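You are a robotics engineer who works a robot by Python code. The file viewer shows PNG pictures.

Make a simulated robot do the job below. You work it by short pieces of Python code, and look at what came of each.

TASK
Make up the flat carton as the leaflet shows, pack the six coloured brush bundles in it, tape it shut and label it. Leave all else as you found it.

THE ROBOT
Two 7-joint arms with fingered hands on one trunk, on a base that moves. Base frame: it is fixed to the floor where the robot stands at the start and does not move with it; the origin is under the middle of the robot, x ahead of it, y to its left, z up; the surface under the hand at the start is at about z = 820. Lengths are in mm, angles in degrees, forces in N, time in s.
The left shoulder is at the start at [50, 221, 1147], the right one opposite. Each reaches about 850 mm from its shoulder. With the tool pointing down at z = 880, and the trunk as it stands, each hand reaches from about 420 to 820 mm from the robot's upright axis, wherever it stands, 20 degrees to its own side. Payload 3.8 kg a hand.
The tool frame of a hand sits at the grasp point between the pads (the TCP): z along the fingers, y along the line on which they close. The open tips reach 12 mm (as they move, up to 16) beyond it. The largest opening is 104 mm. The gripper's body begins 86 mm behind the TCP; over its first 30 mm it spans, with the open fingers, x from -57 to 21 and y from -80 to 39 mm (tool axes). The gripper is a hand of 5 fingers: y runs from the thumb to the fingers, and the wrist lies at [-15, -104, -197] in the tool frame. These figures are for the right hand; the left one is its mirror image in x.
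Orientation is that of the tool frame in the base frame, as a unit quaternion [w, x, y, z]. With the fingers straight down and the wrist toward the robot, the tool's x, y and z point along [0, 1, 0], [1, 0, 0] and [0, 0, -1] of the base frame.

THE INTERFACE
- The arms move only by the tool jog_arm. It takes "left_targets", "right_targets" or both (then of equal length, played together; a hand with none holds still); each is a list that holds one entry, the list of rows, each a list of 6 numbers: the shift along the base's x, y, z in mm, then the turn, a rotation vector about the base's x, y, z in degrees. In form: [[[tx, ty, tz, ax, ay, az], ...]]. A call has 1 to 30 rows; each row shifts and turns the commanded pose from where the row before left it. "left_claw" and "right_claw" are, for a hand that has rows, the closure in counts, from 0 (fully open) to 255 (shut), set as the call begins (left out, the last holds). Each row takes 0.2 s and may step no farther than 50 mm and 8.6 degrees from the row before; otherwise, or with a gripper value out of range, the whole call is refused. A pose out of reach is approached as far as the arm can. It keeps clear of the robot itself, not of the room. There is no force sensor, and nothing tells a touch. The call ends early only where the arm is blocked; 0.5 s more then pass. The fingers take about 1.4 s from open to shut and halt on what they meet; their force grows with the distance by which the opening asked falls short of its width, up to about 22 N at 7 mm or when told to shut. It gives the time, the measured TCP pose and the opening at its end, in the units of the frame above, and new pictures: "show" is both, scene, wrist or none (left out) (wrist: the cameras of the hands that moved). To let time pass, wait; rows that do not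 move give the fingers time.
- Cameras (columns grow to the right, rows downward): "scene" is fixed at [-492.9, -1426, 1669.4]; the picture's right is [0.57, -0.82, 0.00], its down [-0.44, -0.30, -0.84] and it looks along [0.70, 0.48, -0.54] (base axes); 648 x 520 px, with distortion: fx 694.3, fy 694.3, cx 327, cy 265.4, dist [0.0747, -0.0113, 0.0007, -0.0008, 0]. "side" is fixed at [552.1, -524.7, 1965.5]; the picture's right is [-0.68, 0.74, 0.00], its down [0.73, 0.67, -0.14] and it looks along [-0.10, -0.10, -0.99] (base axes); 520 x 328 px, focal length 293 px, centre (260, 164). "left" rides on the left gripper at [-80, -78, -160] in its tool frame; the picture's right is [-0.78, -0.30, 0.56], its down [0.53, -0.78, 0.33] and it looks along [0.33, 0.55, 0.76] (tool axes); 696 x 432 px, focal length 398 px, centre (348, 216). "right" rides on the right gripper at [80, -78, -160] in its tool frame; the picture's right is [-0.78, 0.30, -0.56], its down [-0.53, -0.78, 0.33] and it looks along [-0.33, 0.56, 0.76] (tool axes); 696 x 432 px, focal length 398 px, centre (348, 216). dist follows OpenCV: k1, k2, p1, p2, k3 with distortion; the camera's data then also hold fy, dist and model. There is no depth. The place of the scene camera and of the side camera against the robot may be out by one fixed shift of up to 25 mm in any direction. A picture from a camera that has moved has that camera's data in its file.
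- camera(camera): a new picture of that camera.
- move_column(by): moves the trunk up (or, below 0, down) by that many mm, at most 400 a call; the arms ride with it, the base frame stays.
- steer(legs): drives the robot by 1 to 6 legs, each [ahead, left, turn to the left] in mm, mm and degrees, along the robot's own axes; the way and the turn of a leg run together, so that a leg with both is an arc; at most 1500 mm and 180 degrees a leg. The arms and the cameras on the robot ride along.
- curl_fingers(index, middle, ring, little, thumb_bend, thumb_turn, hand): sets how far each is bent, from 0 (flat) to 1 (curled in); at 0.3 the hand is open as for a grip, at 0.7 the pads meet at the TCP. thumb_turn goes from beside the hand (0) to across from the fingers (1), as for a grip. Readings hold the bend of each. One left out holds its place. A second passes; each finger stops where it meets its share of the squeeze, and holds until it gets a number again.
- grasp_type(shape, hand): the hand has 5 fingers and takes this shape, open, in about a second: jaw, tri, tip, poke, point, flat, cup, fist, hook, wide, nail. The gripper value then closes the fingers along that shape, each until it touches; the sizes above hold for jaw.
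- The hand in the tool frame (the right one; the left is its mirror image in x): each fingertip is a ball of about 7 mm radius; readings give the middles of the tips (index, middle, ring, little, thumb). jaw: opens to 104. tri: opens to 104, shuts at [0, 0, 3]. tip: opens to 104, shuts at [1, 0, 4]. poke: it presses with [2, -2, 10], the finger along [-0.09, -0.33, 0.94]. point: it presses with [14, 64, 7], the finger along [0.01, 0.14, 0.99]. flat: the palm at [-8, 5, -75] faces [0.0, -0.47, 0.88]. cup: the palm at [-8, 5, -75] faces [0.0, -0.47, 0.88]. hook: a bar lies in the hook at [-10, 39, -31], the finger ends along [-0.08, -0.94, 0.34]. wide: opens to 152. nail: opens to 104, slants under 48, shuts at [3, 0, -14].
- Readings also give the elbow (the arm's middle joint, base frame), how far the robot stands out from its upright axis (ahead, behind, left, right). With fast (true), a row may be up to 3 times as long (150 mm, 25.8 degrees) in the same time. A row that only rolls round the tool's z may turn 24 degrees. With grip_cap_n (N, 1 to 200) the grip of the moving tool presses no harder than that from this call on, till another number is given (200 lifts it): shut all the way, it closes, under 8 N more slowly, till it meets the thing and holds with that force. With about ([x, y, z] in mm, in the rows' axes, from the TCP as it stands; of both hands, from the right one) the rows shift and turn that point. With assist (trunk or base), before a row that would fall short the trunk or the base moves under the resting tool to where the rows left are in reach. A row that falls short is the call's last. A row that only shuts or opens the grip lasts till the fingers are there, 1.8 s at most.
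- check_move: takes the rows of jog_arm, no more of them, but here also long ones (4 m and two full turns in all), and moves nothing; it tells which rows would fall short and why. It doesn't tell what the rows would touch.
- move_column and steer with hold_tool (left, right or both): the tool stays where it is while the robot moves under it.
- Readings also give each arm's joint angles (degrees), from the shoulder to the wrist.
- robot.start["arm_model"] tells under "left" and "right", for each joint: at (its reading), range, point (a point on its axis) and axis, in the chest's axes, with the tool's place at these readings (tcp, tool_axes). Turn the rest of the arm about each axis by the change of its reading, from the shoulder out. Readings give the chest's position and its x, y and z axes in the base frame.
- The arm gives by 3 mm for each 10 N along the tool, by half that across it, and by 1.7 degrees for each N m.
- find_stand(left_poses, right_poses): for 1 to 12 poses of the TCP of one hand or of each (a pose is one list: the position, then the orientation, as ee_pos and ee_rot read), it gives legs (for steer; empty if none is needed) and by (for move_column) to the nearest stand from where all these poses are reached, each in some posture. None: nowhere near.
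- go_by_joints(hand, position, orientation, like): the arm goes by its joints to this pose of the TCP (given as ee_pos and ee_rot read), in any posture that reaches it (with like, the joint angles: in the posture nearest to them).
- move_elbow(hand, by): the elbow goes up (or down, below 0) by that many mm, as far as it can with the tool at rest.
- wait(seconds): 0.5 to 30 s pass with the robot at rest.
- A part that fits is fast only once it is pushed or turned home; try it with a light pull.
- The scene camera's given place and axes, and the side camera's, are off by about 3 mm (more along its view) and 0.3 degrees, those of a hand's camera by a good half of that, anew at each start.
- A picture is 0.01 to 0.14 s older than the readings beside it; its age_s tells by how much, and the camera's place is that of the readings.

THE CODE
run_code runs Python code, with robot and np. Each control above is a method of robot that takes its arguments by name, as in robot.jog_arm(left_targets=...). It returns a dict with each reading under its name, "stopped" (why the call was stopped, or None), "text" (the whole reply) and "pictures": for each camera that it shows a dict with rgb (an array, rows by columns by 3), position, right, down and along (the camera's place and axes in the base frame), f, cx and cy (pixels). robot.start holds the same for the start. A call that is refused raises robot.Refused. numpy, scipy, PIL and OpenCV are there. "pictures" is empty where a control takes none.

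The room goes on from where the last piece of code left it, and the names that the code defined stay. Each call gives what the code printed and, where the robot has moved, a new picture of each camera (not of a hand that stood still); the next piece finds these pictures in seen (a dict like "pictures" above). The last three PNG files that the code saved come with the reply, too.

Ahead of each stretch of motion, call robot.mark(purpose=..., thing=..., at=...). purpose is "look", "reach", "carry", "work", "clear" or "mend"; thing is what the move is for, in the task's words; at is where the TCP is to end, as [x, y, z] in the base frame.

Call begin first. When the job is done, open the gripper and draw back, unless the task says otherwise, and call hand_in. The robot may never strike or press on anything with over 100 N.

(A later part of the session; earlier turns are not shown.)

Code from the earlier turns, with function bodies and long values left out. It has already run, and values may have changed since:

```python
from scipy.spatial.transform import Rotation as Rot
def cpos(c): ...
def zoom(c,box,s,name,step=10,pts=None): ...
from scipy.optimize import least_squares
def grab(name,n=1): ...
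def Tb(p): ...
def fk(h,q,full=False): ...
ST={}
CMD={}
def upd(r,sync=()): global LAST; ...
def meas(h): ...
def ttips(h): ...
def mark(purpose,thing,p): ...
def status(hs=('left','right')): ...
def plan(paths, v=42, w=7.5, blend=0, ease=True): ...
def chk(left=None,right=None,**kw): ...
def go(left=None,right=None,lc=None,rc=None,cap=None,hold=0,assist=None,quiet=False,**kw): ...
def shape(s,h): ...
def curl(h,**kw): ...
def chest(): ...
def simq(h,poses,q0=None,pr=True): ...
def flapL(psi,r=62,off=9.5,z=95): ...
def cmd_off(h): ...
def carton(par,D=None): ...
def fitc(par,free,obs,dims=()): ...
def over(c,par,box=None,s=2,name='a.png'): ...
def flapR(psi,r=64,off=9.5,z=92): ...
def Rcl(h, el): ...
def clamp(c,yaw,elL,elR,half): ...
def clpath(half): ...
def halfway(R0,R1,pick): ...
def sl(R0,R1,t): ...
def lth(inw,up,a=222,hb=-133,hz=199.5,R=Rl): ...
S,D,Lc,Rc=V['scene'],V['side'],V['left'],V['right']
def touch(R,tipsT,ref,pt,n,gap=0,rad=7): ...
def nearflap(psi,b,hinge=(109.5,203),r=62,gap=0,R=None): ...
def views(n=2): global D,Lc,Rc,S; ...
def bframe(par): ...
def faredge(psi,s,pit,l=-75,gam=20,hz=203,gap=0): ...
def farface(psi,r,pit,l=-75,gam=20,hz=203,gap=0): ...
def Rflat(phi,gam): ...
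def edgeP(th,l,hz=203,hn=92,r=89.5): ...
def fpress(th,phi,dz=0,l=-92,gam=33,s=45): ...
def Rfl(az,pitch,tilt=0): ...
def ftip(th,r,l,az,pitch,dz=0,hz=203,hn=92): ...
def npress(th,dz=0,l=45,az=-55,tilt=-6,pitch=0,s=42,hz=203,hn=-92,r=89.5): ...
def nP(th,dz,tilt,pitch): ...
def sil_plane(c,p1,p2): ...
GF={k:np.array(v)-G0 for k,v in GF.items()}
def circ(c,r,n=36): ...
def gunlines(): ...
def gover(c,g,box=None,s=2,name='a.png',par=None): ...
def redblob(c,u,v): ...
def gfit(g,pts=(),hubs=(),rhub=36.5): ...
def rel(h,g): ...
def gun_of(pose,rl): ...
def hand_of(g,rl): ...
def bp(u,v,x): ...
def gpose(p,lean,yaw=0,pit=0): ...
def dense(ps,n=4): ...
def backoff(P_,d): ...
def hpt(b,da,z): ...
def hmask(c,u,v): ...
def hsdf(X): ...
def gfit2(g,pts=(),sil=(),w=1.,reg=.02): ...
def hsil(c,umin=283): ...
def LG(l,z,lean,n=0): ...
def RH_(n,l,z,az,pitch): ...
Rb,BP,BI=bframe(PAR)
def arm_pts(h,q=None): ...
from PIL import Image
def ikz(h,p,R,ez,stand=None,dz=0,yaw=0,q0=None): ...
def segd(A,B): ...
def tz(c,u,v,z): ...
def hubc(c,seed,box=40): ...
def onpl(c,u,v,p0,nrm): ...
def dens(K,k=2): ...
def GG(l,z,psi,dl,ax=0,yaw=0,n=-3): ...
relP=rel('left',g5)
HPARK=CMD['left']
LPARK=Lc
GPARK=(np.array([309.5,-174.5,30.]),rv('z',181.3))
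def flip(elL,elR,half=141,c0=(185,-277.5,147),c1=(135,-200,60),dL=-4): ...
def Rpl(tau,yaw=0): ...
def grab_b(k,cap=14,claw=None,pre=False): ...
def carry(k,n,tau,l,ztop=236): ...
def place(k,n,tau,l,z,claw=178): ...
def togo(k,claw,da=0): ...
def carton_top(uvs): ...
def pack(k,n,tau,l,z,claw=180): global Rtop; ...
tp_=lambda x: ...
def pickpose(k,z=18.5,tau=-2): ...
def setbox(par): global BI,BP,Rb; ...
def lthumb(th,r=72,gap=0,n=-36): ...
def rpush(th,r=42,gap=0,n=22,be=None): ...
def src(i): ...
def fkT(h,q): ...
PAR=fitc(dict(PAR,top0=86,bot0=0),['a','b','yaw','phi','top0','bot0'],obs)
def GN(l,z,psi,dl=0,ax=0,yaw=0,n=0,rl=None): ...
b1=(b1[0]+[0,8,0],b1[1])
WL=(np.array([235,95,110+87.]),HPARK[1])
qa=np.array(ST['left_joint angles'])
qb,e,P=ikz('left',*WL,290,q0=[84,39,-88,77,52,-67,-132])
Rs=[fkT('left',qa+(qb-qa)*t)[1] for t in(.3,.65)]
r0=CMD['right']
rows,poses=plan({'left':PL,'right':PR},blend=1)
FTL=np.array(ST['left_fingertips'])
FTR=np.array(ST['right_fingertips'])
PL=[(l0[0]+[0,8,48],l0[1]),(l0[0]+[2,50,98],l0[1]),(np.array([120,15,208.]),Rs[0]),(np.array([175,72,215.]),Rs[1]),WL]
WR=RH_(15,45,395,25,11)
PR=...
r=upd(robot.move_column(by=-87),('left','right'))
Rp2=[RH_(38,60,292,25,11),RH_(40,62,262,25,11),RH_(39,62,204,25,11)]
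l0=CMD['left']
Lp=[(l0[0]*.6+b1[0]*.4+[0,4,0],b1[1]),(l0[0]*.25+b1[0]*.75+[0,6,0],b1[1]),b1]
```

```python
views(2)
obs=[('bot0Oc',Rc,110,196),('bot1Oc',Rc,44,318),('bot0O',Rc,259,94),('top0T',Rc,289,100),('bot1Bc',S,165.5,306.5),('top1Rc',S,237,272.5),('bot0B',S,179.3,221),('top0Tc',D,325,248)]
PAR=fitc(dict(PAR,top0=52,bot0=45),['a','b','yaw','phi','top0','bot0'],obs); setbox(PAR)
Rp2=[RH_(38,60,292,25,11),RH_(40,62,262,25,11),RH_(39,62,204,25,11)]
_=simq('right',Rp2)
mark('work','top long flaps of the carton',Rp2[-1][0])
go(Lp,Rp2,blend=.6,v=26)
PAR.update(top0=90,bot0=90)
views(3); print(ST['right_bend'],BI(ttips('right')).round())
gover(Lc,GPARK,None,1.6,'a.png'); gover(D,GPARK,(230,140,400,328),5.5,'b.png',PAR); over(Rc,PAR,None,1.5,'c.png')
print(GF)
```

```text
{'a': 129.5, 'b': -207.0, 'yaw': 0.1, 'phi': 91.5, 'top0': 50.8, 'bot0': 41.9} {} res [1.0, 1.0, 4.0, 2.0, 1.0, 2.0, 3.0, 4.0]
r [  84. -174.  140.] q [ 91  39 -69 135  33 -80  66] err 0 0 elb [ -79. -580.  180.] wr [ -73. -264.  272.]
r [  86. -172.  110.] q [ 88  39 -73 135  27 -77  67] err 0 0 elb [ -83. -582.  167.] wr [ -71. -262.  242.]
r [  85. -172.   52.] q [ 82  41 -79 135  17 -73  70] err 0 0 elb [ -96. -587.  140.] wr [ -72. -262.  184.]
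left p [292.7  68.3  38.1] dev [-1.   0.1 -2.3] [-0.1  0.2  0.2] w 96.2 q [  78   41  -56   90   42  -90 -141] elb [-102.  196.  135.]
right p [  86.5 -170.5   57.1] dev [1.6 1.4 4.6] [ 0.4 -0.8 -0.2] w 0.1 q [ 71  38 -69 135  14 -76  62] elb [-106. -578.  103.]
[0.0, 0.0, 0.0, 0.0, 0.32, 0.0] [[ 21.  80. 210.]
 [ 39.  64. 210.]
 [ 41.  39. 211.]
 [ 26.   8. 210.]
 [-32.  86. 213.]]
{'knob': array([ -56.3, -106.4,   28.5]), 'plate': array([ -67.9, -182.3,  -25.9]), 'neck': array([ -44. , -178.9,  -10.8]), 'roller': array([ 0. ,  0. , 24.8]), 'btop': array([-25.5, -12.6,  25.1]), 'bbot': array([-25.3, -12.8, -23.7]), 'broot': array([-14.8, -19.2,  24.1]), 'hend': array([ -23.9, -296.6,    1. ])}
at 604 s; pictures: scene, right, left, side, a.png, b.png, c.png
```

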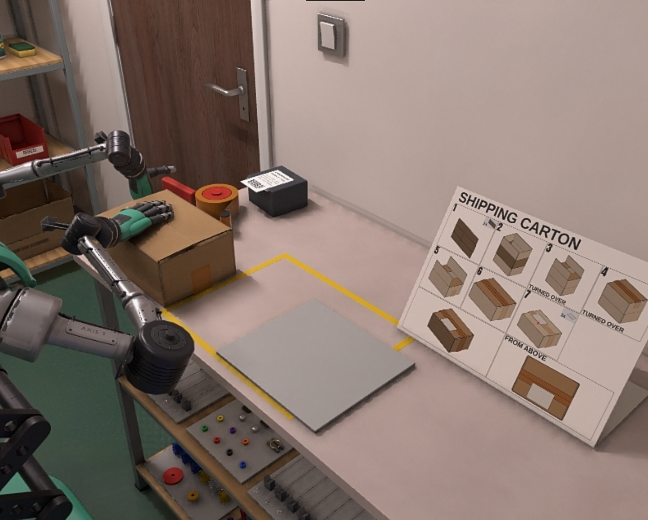

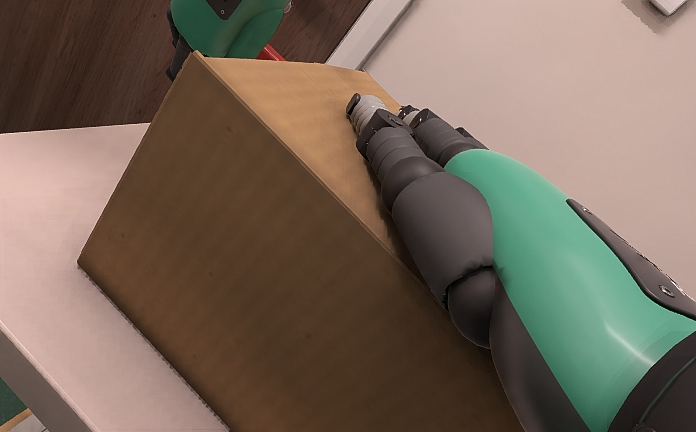

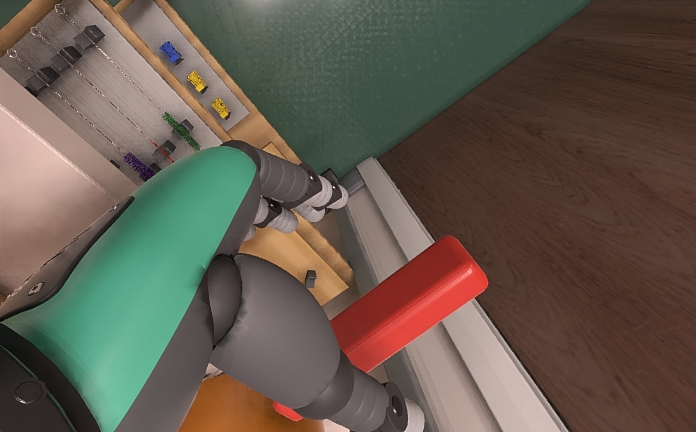

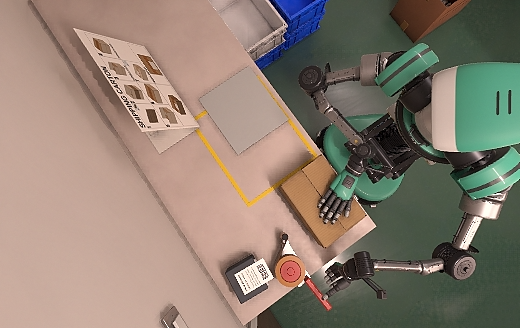

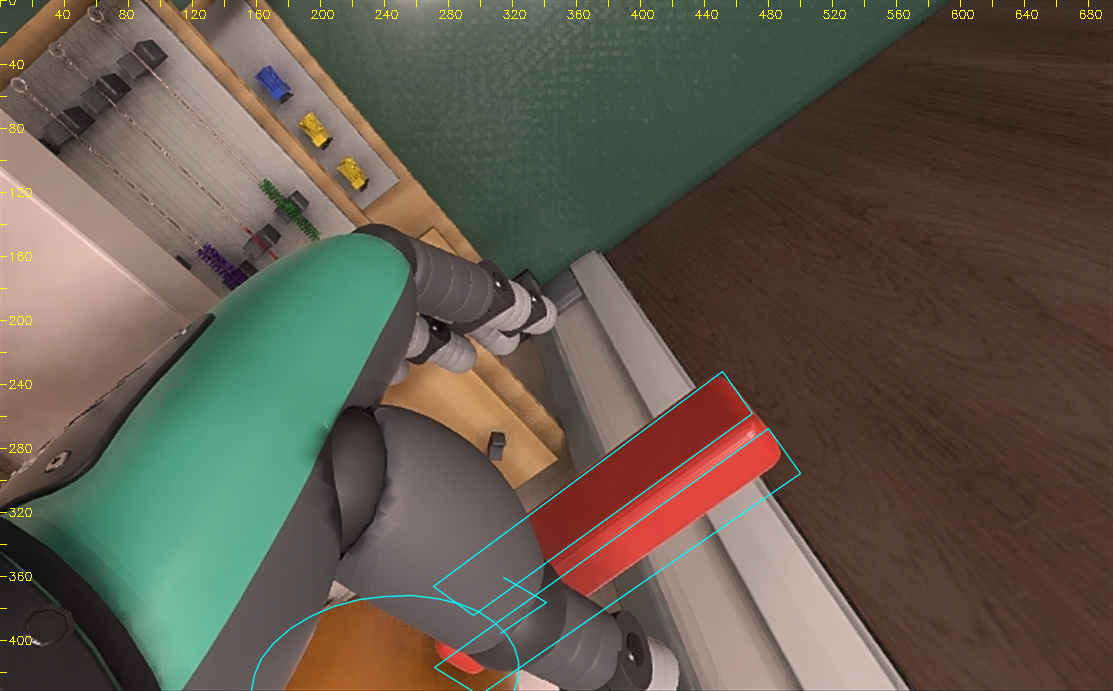

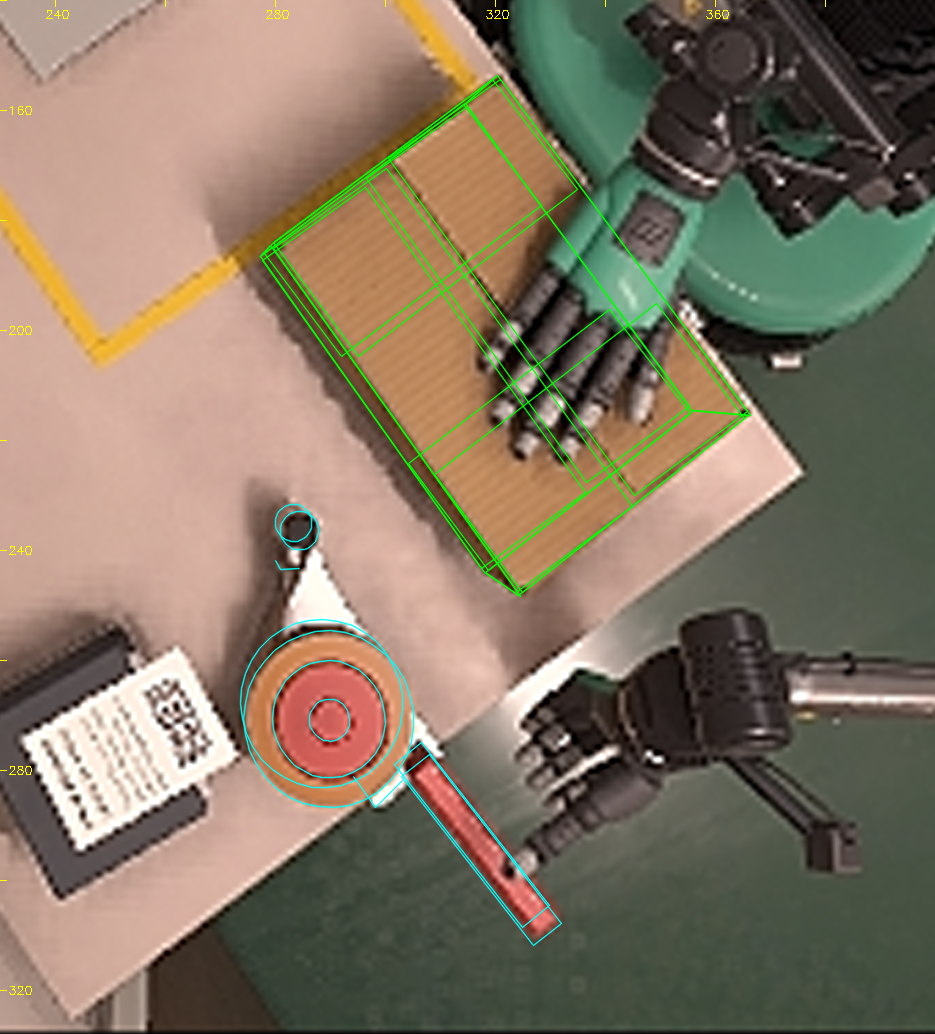

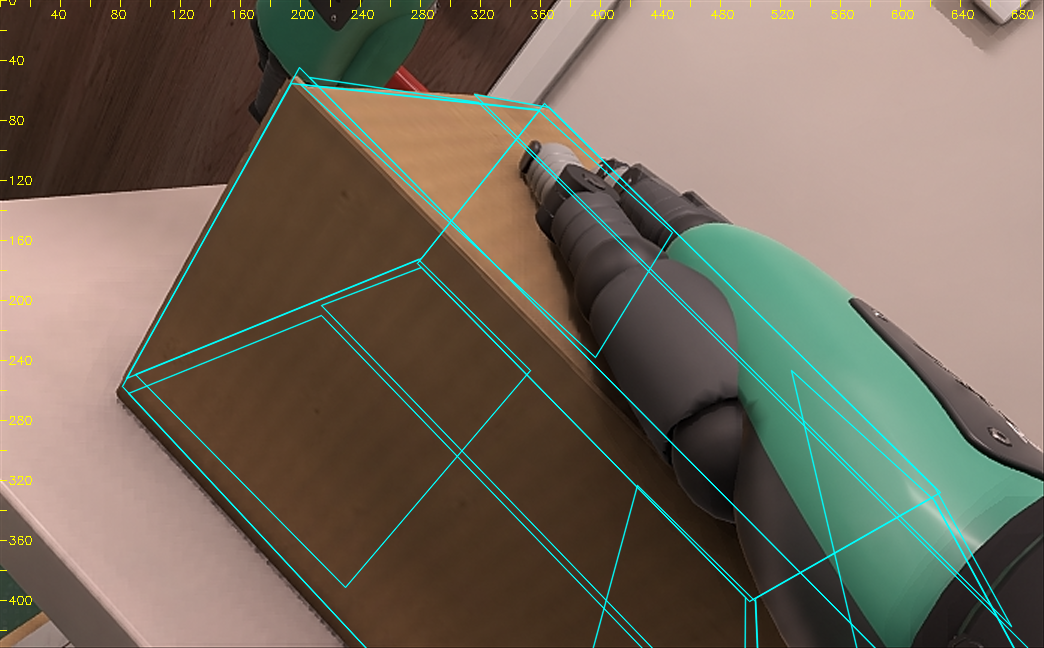

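```python
HT_=hand_of(GPARK,relP); print(HT_[0],HPARK[0],np.degrees((HT_[1]*HPARK[1].inv()).as_rotvec()))
print('then cam',Tb(cpos(LPARK)))
CMD['left']=meas('left')
tgt=backoff((HPARK[0]+[0,0,1.5],HPARK[1]),2)
mid=backoff(tgt,35); mid=(mid[0]+[0,3,0],mid[1])
mark('reach','tape gun handle',tgt[0])
go(left=[mid,tgt],v=20,blend=.4)
views(3); print('now cam',Tb(cpos(Lc)))
a=zoom(LPARK,(150,80,550,400),2.2,None,step=20); b=zoom(Lc,(150,80,550,400),2.2,None,step=20); Image.fromarray(np.vstack([a,b])).save('a.png')
gover(D,GPARK,(250,220,380,328),8,'b.png')
print(ST['left_bend'],ST['left_fingertips'])
```

```text
[390.8  74.2  -1.1] [391.3  75.6  -3.1] [ 0.  -0.  -0.7]
then cam [269.9 123.  146. ]
left p [390.3  76.9  -1.6] dev [ 0.8  1.6 -0.8] [-0.1  0.2  0.2] w 96.2 q [  84   25  -58   55   40  -75 -153] elb [-57. 123. 146.]
now cam [271.  121.9 147.6]
[0.31, 0.3, 0.3, 0.31, 0.35, 0.97] [[-6.2, 57.2, 3.2], [11.9, 59.2, 4.2], [27.4, 60.0, 0.0], [43.3, 56.9, -19.1], [0.2, -58.3, 1.0]]
at 610 s; pictures: scene, left, side, a.png, b.png
```

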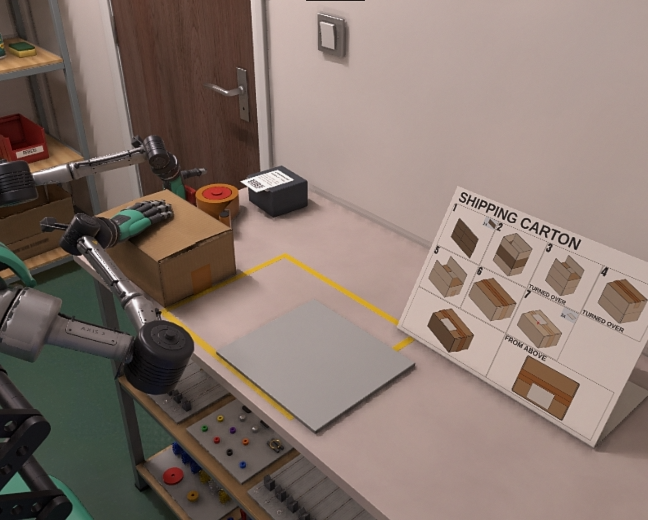

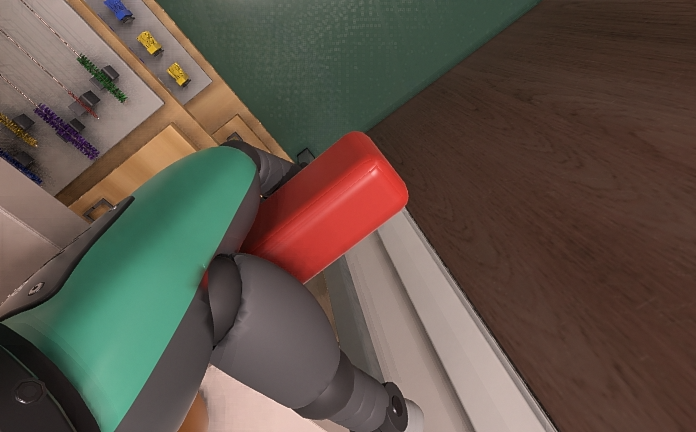

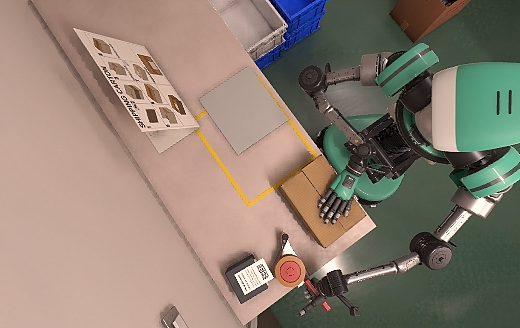

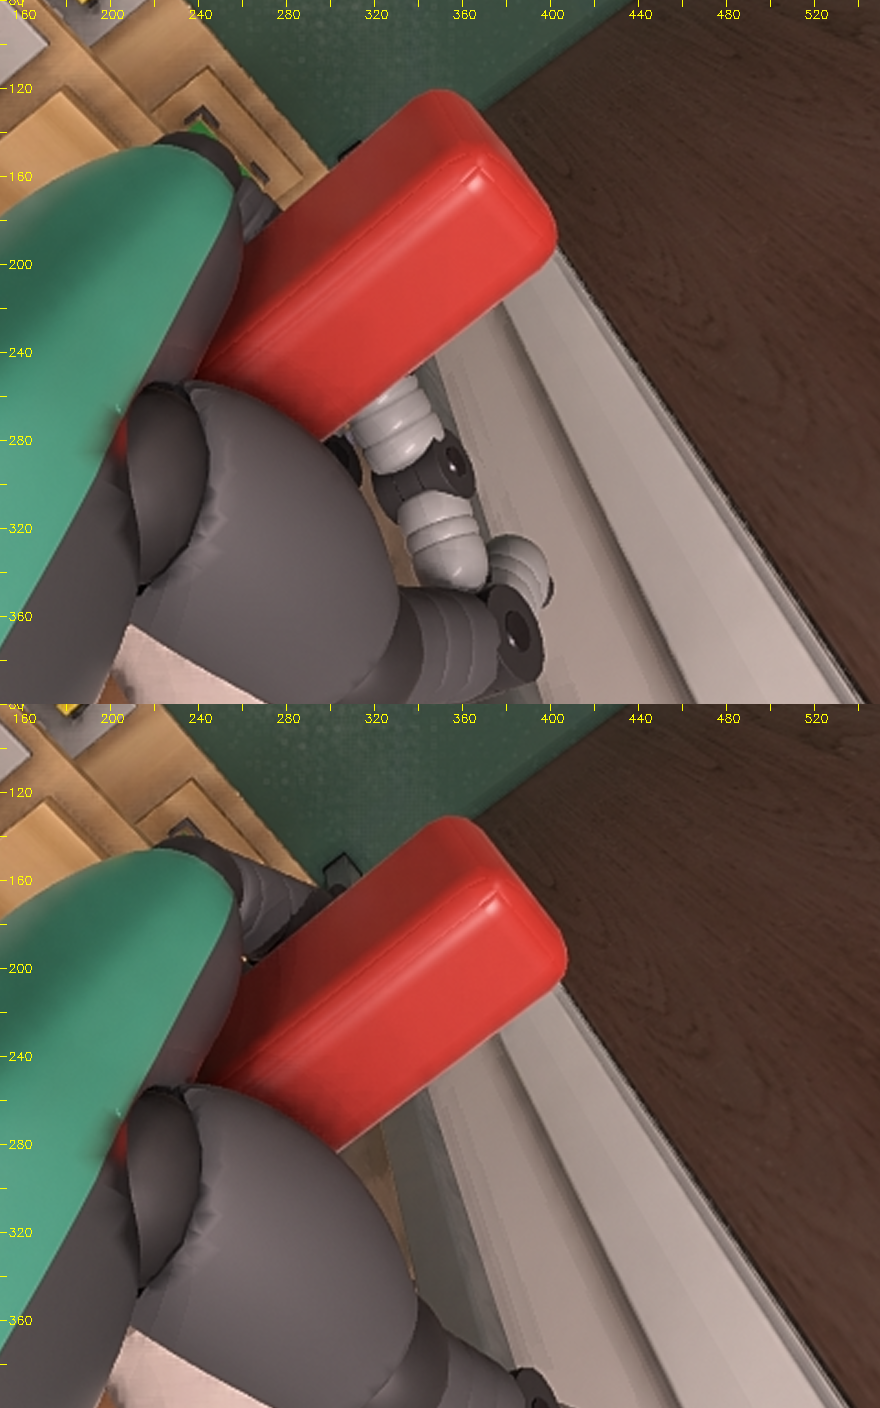

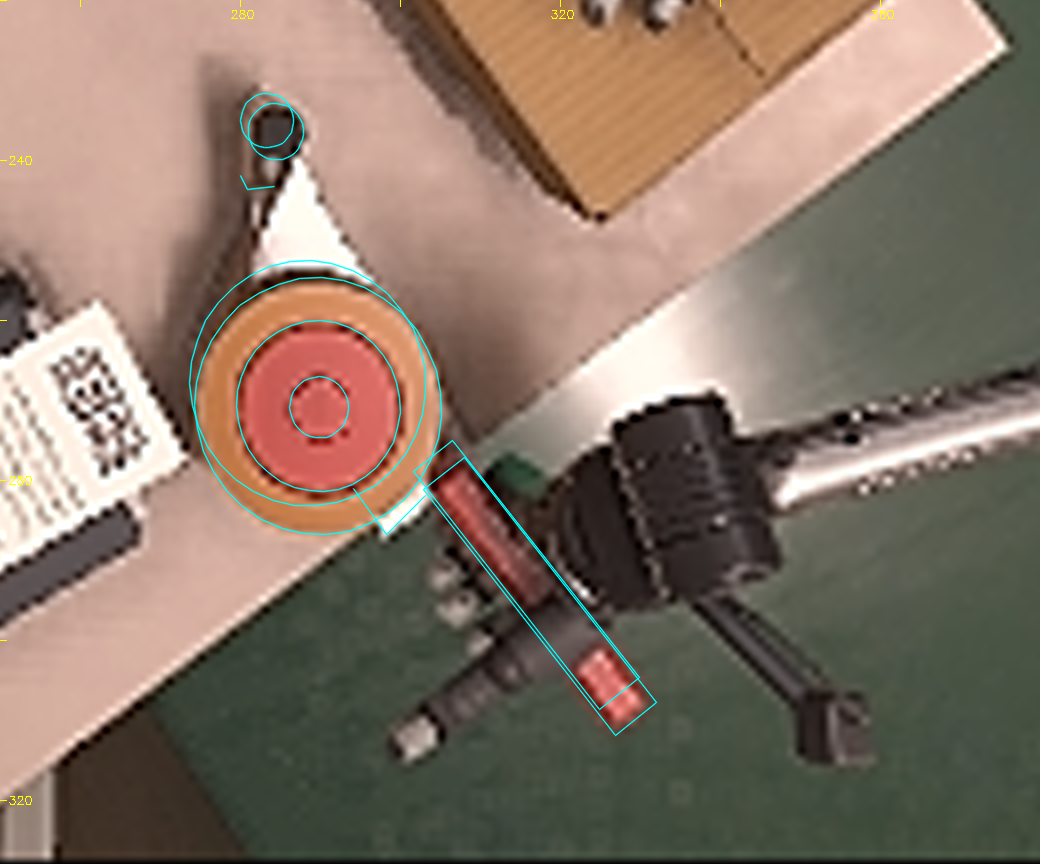

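```python
go(left=[(CMD['left'][0]+[0.5,-0.5,2.5],CMD['left'][1])],cap=200,v=10)
curl('left',index=1,middle=1,ring=1,little=1)
for i in range(3):
    upd(robot.wait(seconds=1)); print(ST['left_bend'],ST['left_fingertips'])
curl('left',thumb_bend=.9)
upd(robot.wait(seconds=1)); print(ST['left_bend'],ST['left_fingertips'])
views(3); status()
a=zoom(LPARK,(150,80,550,400),2.2,None,step=20); b=zoom(Lc,(150,80,550,400),2.2,None,step=20); Image.fromarray(np.vstack([a,b])).save('a.png')
gover(D,GPARK,(250,220,380,328),8,'b.png')
```

```text
left p [391.5  75.4   1.4] dev [ 1.5  0.6 -0.3] [0.  0.  0.3] w 96.2 q [  85   25  -58   54   40  -75 -154] elb [-53. 120. 147.]
left [0.6, 0.63, 0.62, 0.58, 0.35, 0.97] [[-8.0, 17.6, 6.0], [9.9, 20.5, 0.0], [29.5, 18.6, 0.5], [45.5, 22.2, -8.9], [0.2, -58.3, 1.0]]
[0.77, 0.82, 0.8, 0.78, 0.36, 0.99] [[-4.2, -11.2, -4.6], [9.2, -10.9, -21.3], [25.2, -14.1, -19.9], [34.9, -9.5, -19.5], [0.2, -58.3, 1.0]]
[0.77, 0.93, 0.89, 0.84, 0.35, 0.98] [[-4.3, -11.4, -5.0], [10.2, -18.2, -43.5], [23.4, -23.3, -41.1], [33.7, -18.6, -31.9], [0.2, -58.3, 1.0]]
[0.77, 0.97, 0.94, 0.88, 0.35, 0.98] [[-4.3, -11.4, -5.0], [9.5, -12.1, -52.6], [23.1, -19.2, -52.6], [32.7, -19.9, -42.8], [0.2, -58.3, 1.0]]
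left [0.75, 0.99, 0.97, 0.94, 0.63, 1.0] [[-6.0, -5.4, -2.5], [9.0, -9.1, -55.0], [25.7, -13.7, -58.1], [34.9, -19.5, -55.4], [-2.5, -13.1, 1.3]]
[0.75, 0.99, 0.97, 0.94, 0.63, 1.0] [[-6.0, -5.4, -2.5], [9.0, -9.1, -55.0], [25.7, -13.7, -58.1], [34.9, -19.5, -55.4], [-2.5, -13.1, 1.3]]
left p [391.5  75.2   0.9] dev [ 1.5  0.4 -0.8] [ 0.  -0.1  0.2] w 0.2 q [  85   25  -58   55   40  -75 -154] elb [-54. 126. 149.]
right p [  85.6 -171.    56.6] dev [0.7 0.9 4.1] [ 0.5 -0.8 -0. ] w 96.1 q [ 71  38 -69 135  14 -76  62] elb [-109. -578.  100.]
at 619 s; pictures: scene, left, side, a.png, b.png
```

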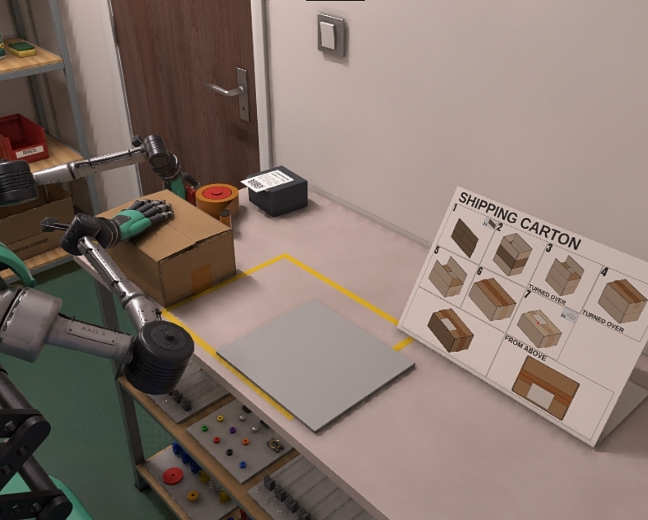

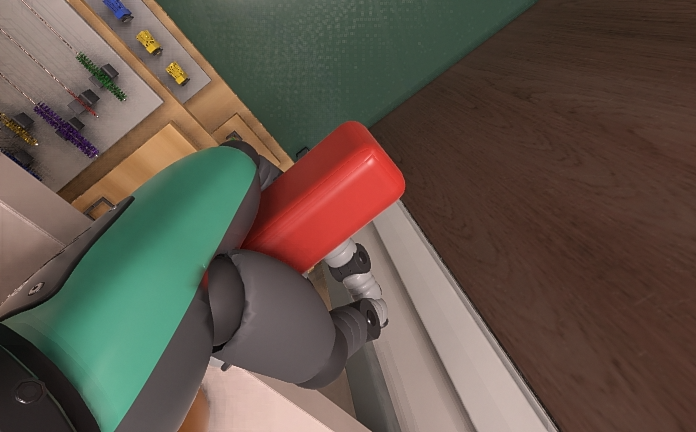

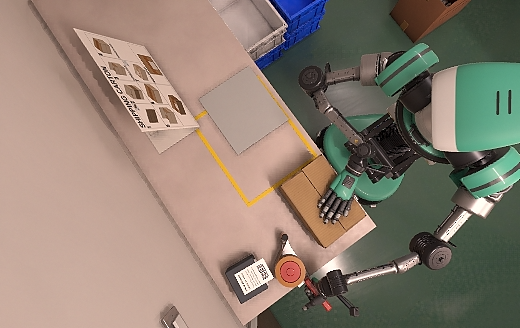

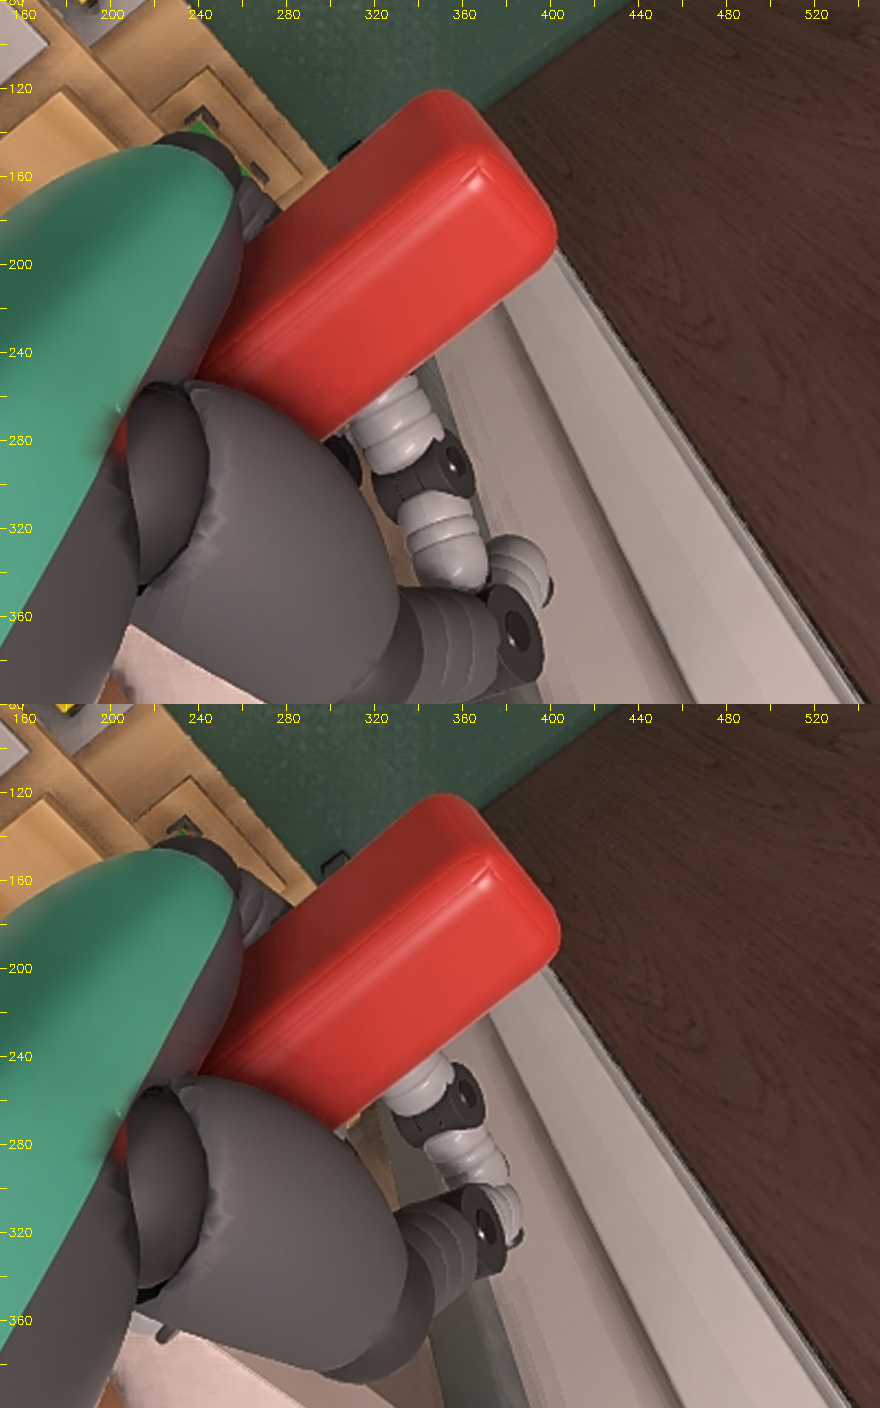

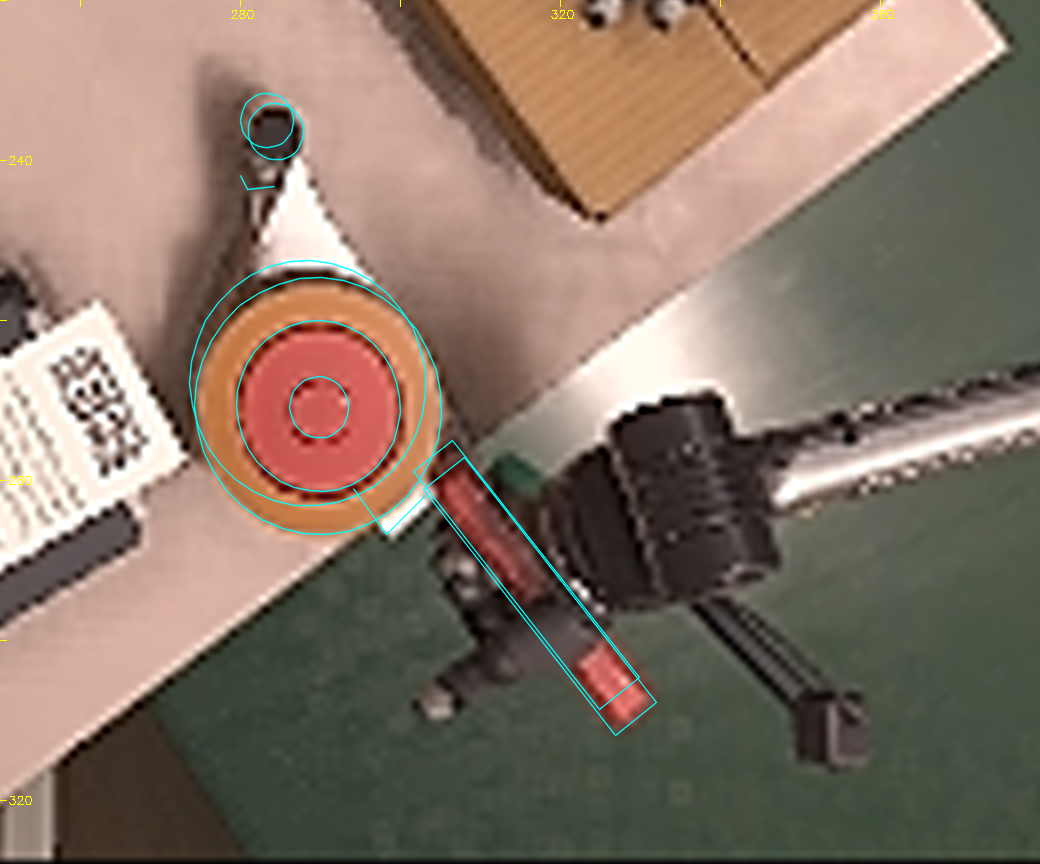

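```python
curl('left',thumb_bend=.42)
curl('left',index=1,middle=1,ring=1,little=1)
upd(robot.wait(seconds=.8)); print(ST['left_bend'],ST['left_fingertips'])
Lc=grab('left',2)
a=zoom(LPARK,(150,80,550,400),2.2,None,step=20); b=zoom(Lc,(150,80,550,400),2.2,None,step=20); Image.fromarray(np.vstack([a,b])).save('a.png')
```

```text
left [0.76, 0.99, 0.98, 0.95, 0.56, 1.0] [[-3.8, -11.0, -4.9], [8.8, -8.8, -55.6], [23.9, -15.8, -59.0], [35.6, -18.7, -58.0], [4.4, -40.4, 1.4]]
left [0.75, 0.99, 0.97, 0.95, 0.57, 1.0] [[-6.8, -3.1, -4.5], [8.8, -8.8, -55.6], [24.2, -14.3, -58.9], [34.2, -16.9, -57.8], [2.4, -38.8, 1.3]]
[0.75, 0.99, 0.97, 0.95, 0.57, 1.0] [[-6.8, -3.1, -4.5], [8.8, -8.8, -55.6], [24.2, -14.3, -58.9], [34.2, -16.9, -57.8], [2.4, -38.8, 1.3]]
at 622 s; pictures: scene, left, side, a.png
```

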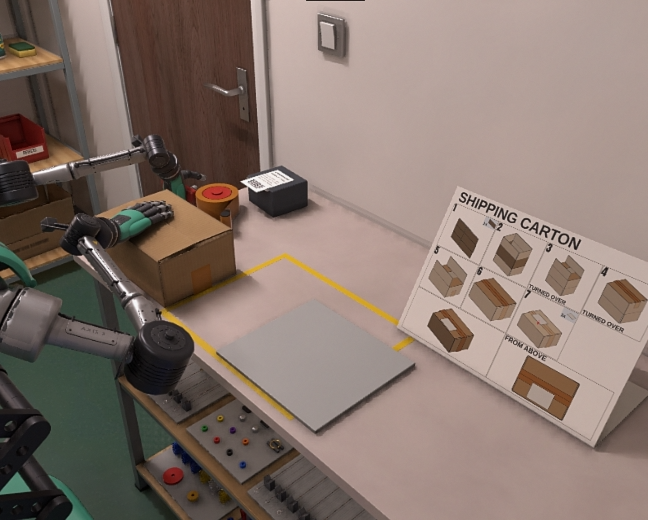

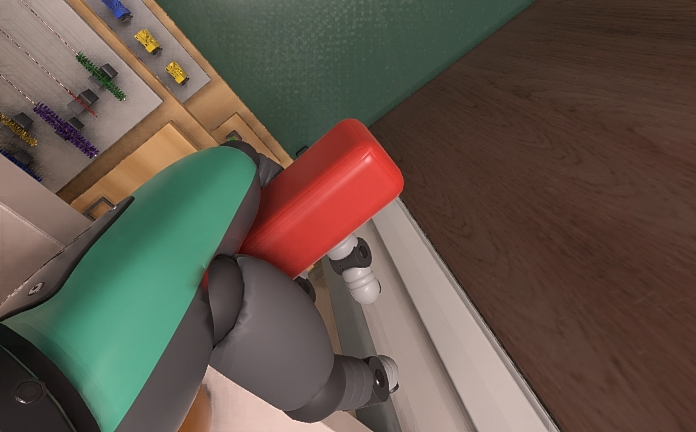

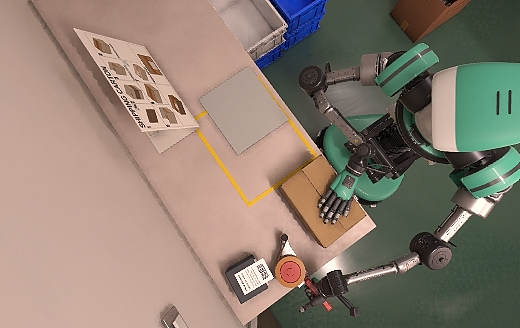

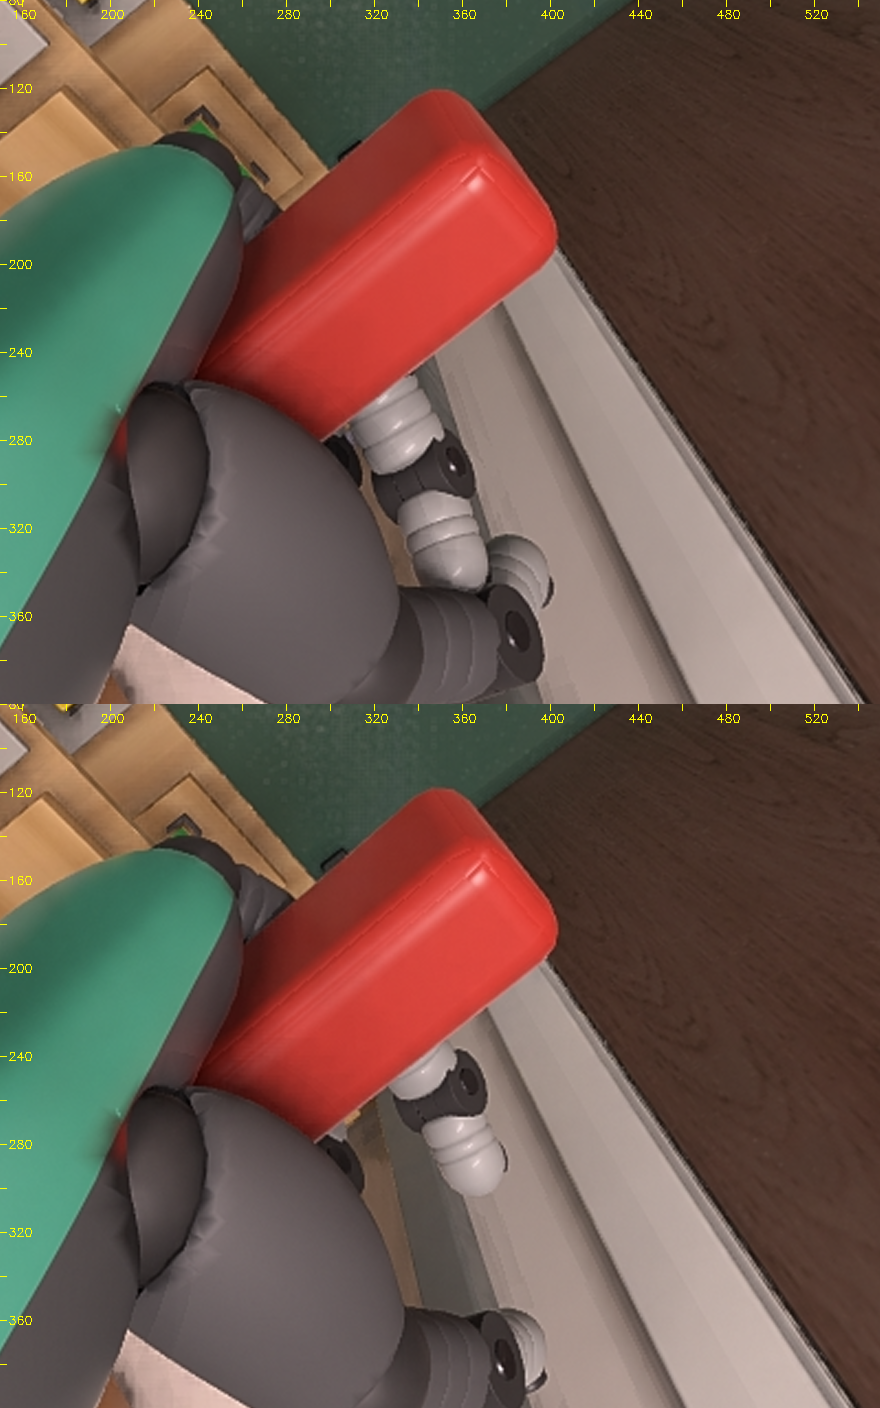

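```python
gN=(GPARK[0]+[0,1,0],GPARK[1]); relN=rel('left',gN); print(relN[0]-relP[0],np.degrees((relN[1]*relP[1].inv()).as_rotvec()))
relL1=relP
gA=gpose([185,-130,205],52); gB=(BP(41,-10,300),Rb*gpose([0,0,0],-6)[1])
g0_=gun_of(CMD['left'],relP)
GS=[(g0_[0]+[-5,10,18],g0_[1]),(g0_[0]+[-20,42,52],g0_[1]),(np.array([255,-105,135.]),sl(g0_[1],gA[1],.4)),gA,gB]
PL=[hand_of(g,relP) for g in GS]
rows,poses=plan({'left':PL},blend=1)
for q in poses['left'][::2]:
    g=gun_of(q,relP); print('roller',g[0].round(),'roll',(g[0]+g[1].apply([-56,-106,0])).round(),'hand',q[0].round(),'wr',(q[0]+q[1].apply([15,-104,-197])).round())
chk(left=PL,blend=1); _=simq('left',PL)
```

```text
[-0.5  3.3 -2.2] [0.  0.6 0.2]
roller [ 306. -164.   50.] roll [359. -56.  50.] hand [385.  86.  18.] wr [251.  29. 189.]
roller [ 281. -131.   94.] roll [337. -25. 102.] hand [370. 116.  79.] wr [220.  59. 234.]
roller [ 263. -122.  114.] roll [322. -23. 144.] hand [370. 117. 142.] wr [185.  63. 254.]
roller [ 253. -110.  131.] roll [311. -19. 183.] hand [368. 115. 204.] wr [159.  71. 266.]
roller [ 228. -112.  142.] roll [279. -31. 214.] hand [340.  95. 260.] wr [118.  66. 269.]
roller [ 204. -119.  154.] roll [243. -48. 243.] hand [300.  68. 313.] wr [ 81.  59. 269.]
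roller [ 190. -124.  173.] roll [213. -64. 274.] hand [261.  41. 366.] wr [ 58.  55. 274.]
roller [ 185. -131.  196.] roll [189. -82. 305.] hand [224.  10. 415.] wr [ 47.  50. 285.]
roller [ 182. -152.  185.] roll [ 182. -127.  302.] hand [213. -61. 430.] wr [ 43.  10. 304.]
roller [ 178. -172.  176.] roll [ 178. -177.  296.] hand [ 210. -143.  436.] wr [ 39. -44. 331.]
roller [ 175. -190.  183.] roll [ 175. -224.  298.] hand [ 206. -226.  442.] wr [  36. -104.  364.]
roller [ 171. -211.  205.] roll [ 171. -272.  309.] hand [ 203. -309.  448.] wr [  32. -172.  402.]
24 rows: every row is in reach
left fingertips at the last pose, as now bent (base frame): [[439.0, -499.0, 1275.0], [427.0, -449.0, 1258.0], [424.0, -446.0, 1241.0], [423.0, -448.0, 1232.0], [408.0, -512.0, 1259.0]]
l [385.  85.  20.] q [  98   31  -85   58   60  -69 -147] err 0 0 elb [-54. 149. 202.] wr [252.  29. 190.]
l [370. 117.  54.] q [ 103   38  -88   65   65  -71 -148] err 0 0 elb [-70. 180. 224.] wr [237.  60. 224.]
l [371. 117. 218.] q [ 110   54  -90   90   36  -53 -137] err 0 0 elb [-125.  244.  247.] wr [157.  75. 269.]
l [216.  11. 425.] q [ 106   68  -81  118  -29  -43 -111] err 0 0 elb [-184.  284.  236.] wr [ 45.  53. 287.]
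l [ 202. -329.  449.] q [ 159   18 -119   99   22  -37 -160] err 0 0 elb [-137.   91.  450.] wr [  31. -190.  412.]
at 622 s; pictures: scene, side
```

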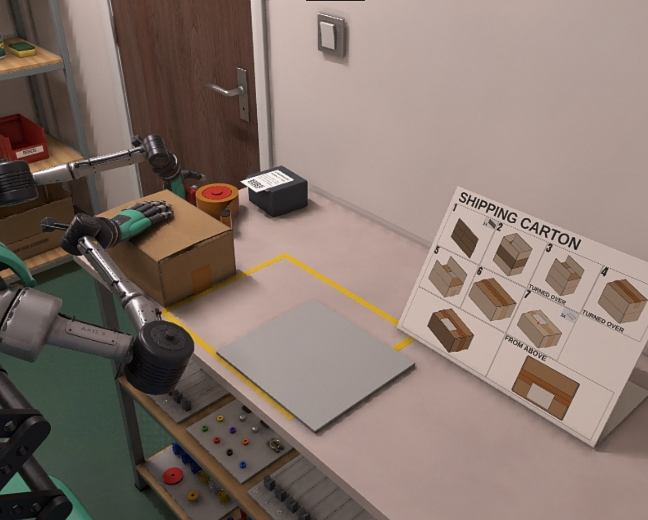

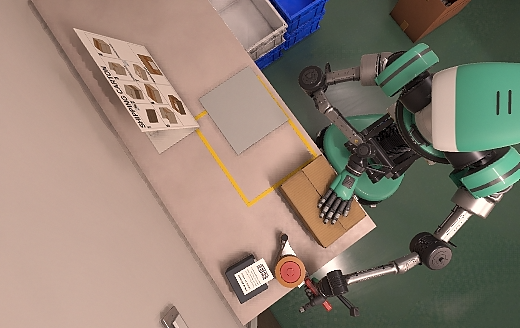

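```python
def GN(l,z,psi,dl=0,ax=0,yaw=0,n=0):
    u=lambda a: np.array([np.sin(np.radians(a)),np.cos(np.radians(a))])
    q=np.array([l,z])+234.2*(u(psi)-u(psi-dl))-ax*u(psi)
    return hand_of((BP(n,q[0],q[1]),Rb*gpose([0,0,0],psi-dl+5.9,yaw)[1]),relL1)
def family(h,p,R,st,q0,ezs):
    pc,Rc_=chest(); x,y,t=ST['robot x, y, heading']; s0=Tb([x,y,0]); pc=pc+[st[0]-s0[0],st[1]-s0[1],0]; out=[]
    q=np.array(q0,float)
    for ez in ezs:
        def res(q):
            P,A,pts,_=fk(h,q,True)
            return np.r_[Rc_.apply(P)+pc-p,300*(Rot.from_matrix(Rc_.as_matrix()@A)*R.inv()).as_rotvec(),.05*((Rc_.apply(pts[3])+pc)[2]-ez)]
        s=least_squares(res,q); q=s.x; out.append((q.copy(),Rc_.apply(fk(h,q,True)[2])+pc))
    return out
st=(-445,-362); HR=CMD['right']
qr,e,PRr=ikz('right',*HR,70,st); print(qr.round(),PRr[3].round())
KT=[(-160,147,-66,4),(-146.5,147,-66,8),(-146.5,186,-62,8),(-146.5,196,-45,8),(-146.5,203,-25,8),(-145.3,208.5,-5,8),(-137,215.5,27,7),(-52,217.5,19,6),(0,216,25,6),(100,216,27,6),(124,215,45,6),(135.8,213.8,70,5),(143.5,205.5,106,4),(144,136,94,-.5),(142,124,70,-4),(139,131,32,-3)]
q0=[127,-18,-128,79,39,-46,151]
for k in KT:
    F=family('left',*GN(*k),st,q0,(400,330,260,190,120)); q0=F[1][0]
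    print(k,' | '.join('%d: %d %d %d [%d %d %d] d%d'%(P[3][2],q[0],q[1],q[2],q[4],q[5],q[6],segd(P,PRr)) for q,P in F))
```

```text
[ 70.   2. -69. 103.   4. -78.  56.] [-114. -568.   70.]
(-160, 147, -66, 4) 394: 155 -33 -145 [52 -28 169] d138 | 330: 176 -65 -167 [1 -8 264] d135 | 260: 184 -82 -178 [-48 -16 335] d125 | 190: 17 -81 -362 [-52 -27 359] d108 | 120: 25 -65 -372 [-48 -38 377] d82
(-146.5, 147, -66, 8) 399: 161 -37 -149 [55 -23 171] d138 | 330: 179 -66 -166 [-15 -8 278] d134 | 259: 189 -82 -174 [-53 -17 336] d125 | 190: 194 -98 -185 [-54 -29 357] d108 | 120: 204 -114 -193 [-49 -41 373] d83
(-146.5, 186, -62, 8) 400: 177 -47 -156 [32 -9 215] d174 | 330: 189 -67 -167 [-49 -14 321] d169 | 259: 201 -83 -171 [-56 -25 346] d149 | 190: 380 -80 -7 [-52 -37 362] d125 | 120: 391 -63 -14 [-45 -49 377] d102
(-146.5, 196, -45, 8) 399: 190 -51 -162 [-21 -20 292] d191 | 329: 198 -69 -170 [-35 -28 326] d185 | 259: 208 -84 -173 [-38 -36 346] d155 | 190: 388 -79 -6 [-36 -45 363] d147 | 120: 397 -62 -12 [-31 -54 381] d108
(-146.5, 203, -25, 8) 400: 195 -53 -170 [-19 -37 312] d185 | 329: 198 -70 -179 [-22 -43 334] d181 | 259: 184 -85 -202 [-22 -48 351] d158 | 190: 44 -78 -353 [-20 -53 368] d144 | 119: 44 -60 -366 [-16 -59 387] d100
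(-145.3, 208.5, -5, 8) 400: 191 -53 -180 [-11 -53 325] d158 | 329: 187 -70 -193 [-10 -56 343] d154 | 260: 146 -82 -242 [-8 -58 359] d145 | 189: 59 -75 -336 [-5 -60 375] d123 | 119: 49 -58 -356 [-2 -61 393] d83
(-137, 215.5, 27, 7) 399: 173 -49 -197 [3 -75 346] d120 | 329: 159 -64 -217 [9 -74 361] d105 | 260: 124 -73 -256 [14 -71 375] d85 | 189: 78 -69 -306 [19 -67 388] d60 | 119: 55 -57 -334 [22 -62 403] d31
(-52, 217.5, 19, 6) 400: 164 -46 -213 [-6 -82 348] d158 | 330: 145 -58 -236 [1 -83 363] d130 | 259: 116 -63 -268 [9 -81 377] d96 | 190: 86 -59 -301 [16 -79 390] d58 | 120: 66 -48 -325 [22 -74 404] d22
(0, 216, 25, 6) 400: 154 -38 -224 [-7 -91 354] d177 | 330: 136 -48 -244 [3 -92 369] d133 | 260: 113 -51 -268 [13 -90 382] d85 | 189: 91 -48 -293 [22 -86 395] d35 | 120: 72 -39 -313 [30 -79 408] d31
(100, 216, 27, 6) 400: 145 -21 -235 [-13 -100 358] d216 | 330: 128 -29 -252 [2 -102 374] d146 | 259: 111 -31 -270 [15 -100 388] d78 | 190: 94 -29 -287 [28 -95 400] d21 | 120: 78 -22 -303 [40 -87 412] d70
(124, 215, 45, 6) 399: 144 -4 -229 [-13 -102 365] d236 | 330: 127 -14 -245 [5 -103 383] d160 | 260: 112 -19 -260 [21 -100 397] d90 | 189: 96 -19 -276 [35 -94 409] d46 | 119: 80 -16 -291 [47 -84 419] d85
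(135.8, 213.8, 70, 5) 387: 150 29 -206 [-32 -93 360] d300 | 329: 165 62 -189 [-61 -71 338] d314 | 260: 168 80 -177 [-75 -55 332] d314 | 189: 9 83 -5 [-87 -41 329] d314 | 119: 9 67 6 [-104 -27 332] d314
(143.5, 205.5, 106, 4) 294: 127 33 -192 [-13 -93 387] d276 | 294: 127 33 -192 [-13 -93 387] d276 | 260: 127 60 -166 [-41 -82 365] d313 | 189: 84 77 -106 [-61 -67 352] d314 | 119: 24 69 -31 [-75 -52 346] d314
(144, 136, 94, -0.5) 264: 120 36 -189 [-18 -95 381] d276 | 264: 120 36 -189 [-18 -95 381] d276 | 260: 121 44 -180 [-29 -92 373] d295 | 190: 92 72 -120 [-63 -72 354] d314 | 120: 32 69 -42 [-82 -56 349] d314
(142, 124, 70, -4) 324: 135 34 -198 [-27 -98 364] d288 | 324: 135 34 -198 [-27 -98 364] d288 | 259: 115 2 -226 [16 -101 397] d169 | 189: 99 -7 -243 [37 -93 412] d97 | 120: 83 -12 -261 [53 -83 422] d95
(139, 131, 32, -3) 400: 145 1 -219 [-20 -104 349] d246 | 330: 128 -13 -236 [2 -107 370] d161 | 260: 113 -21 -251 [20 -104 385] d85 | 189: 97 -23 -267 [34 -98 397] d29 | 120: 80 -22 -284 [47 -89 407] d75
at 622 s; pictures: none, as the robot has not moved
```

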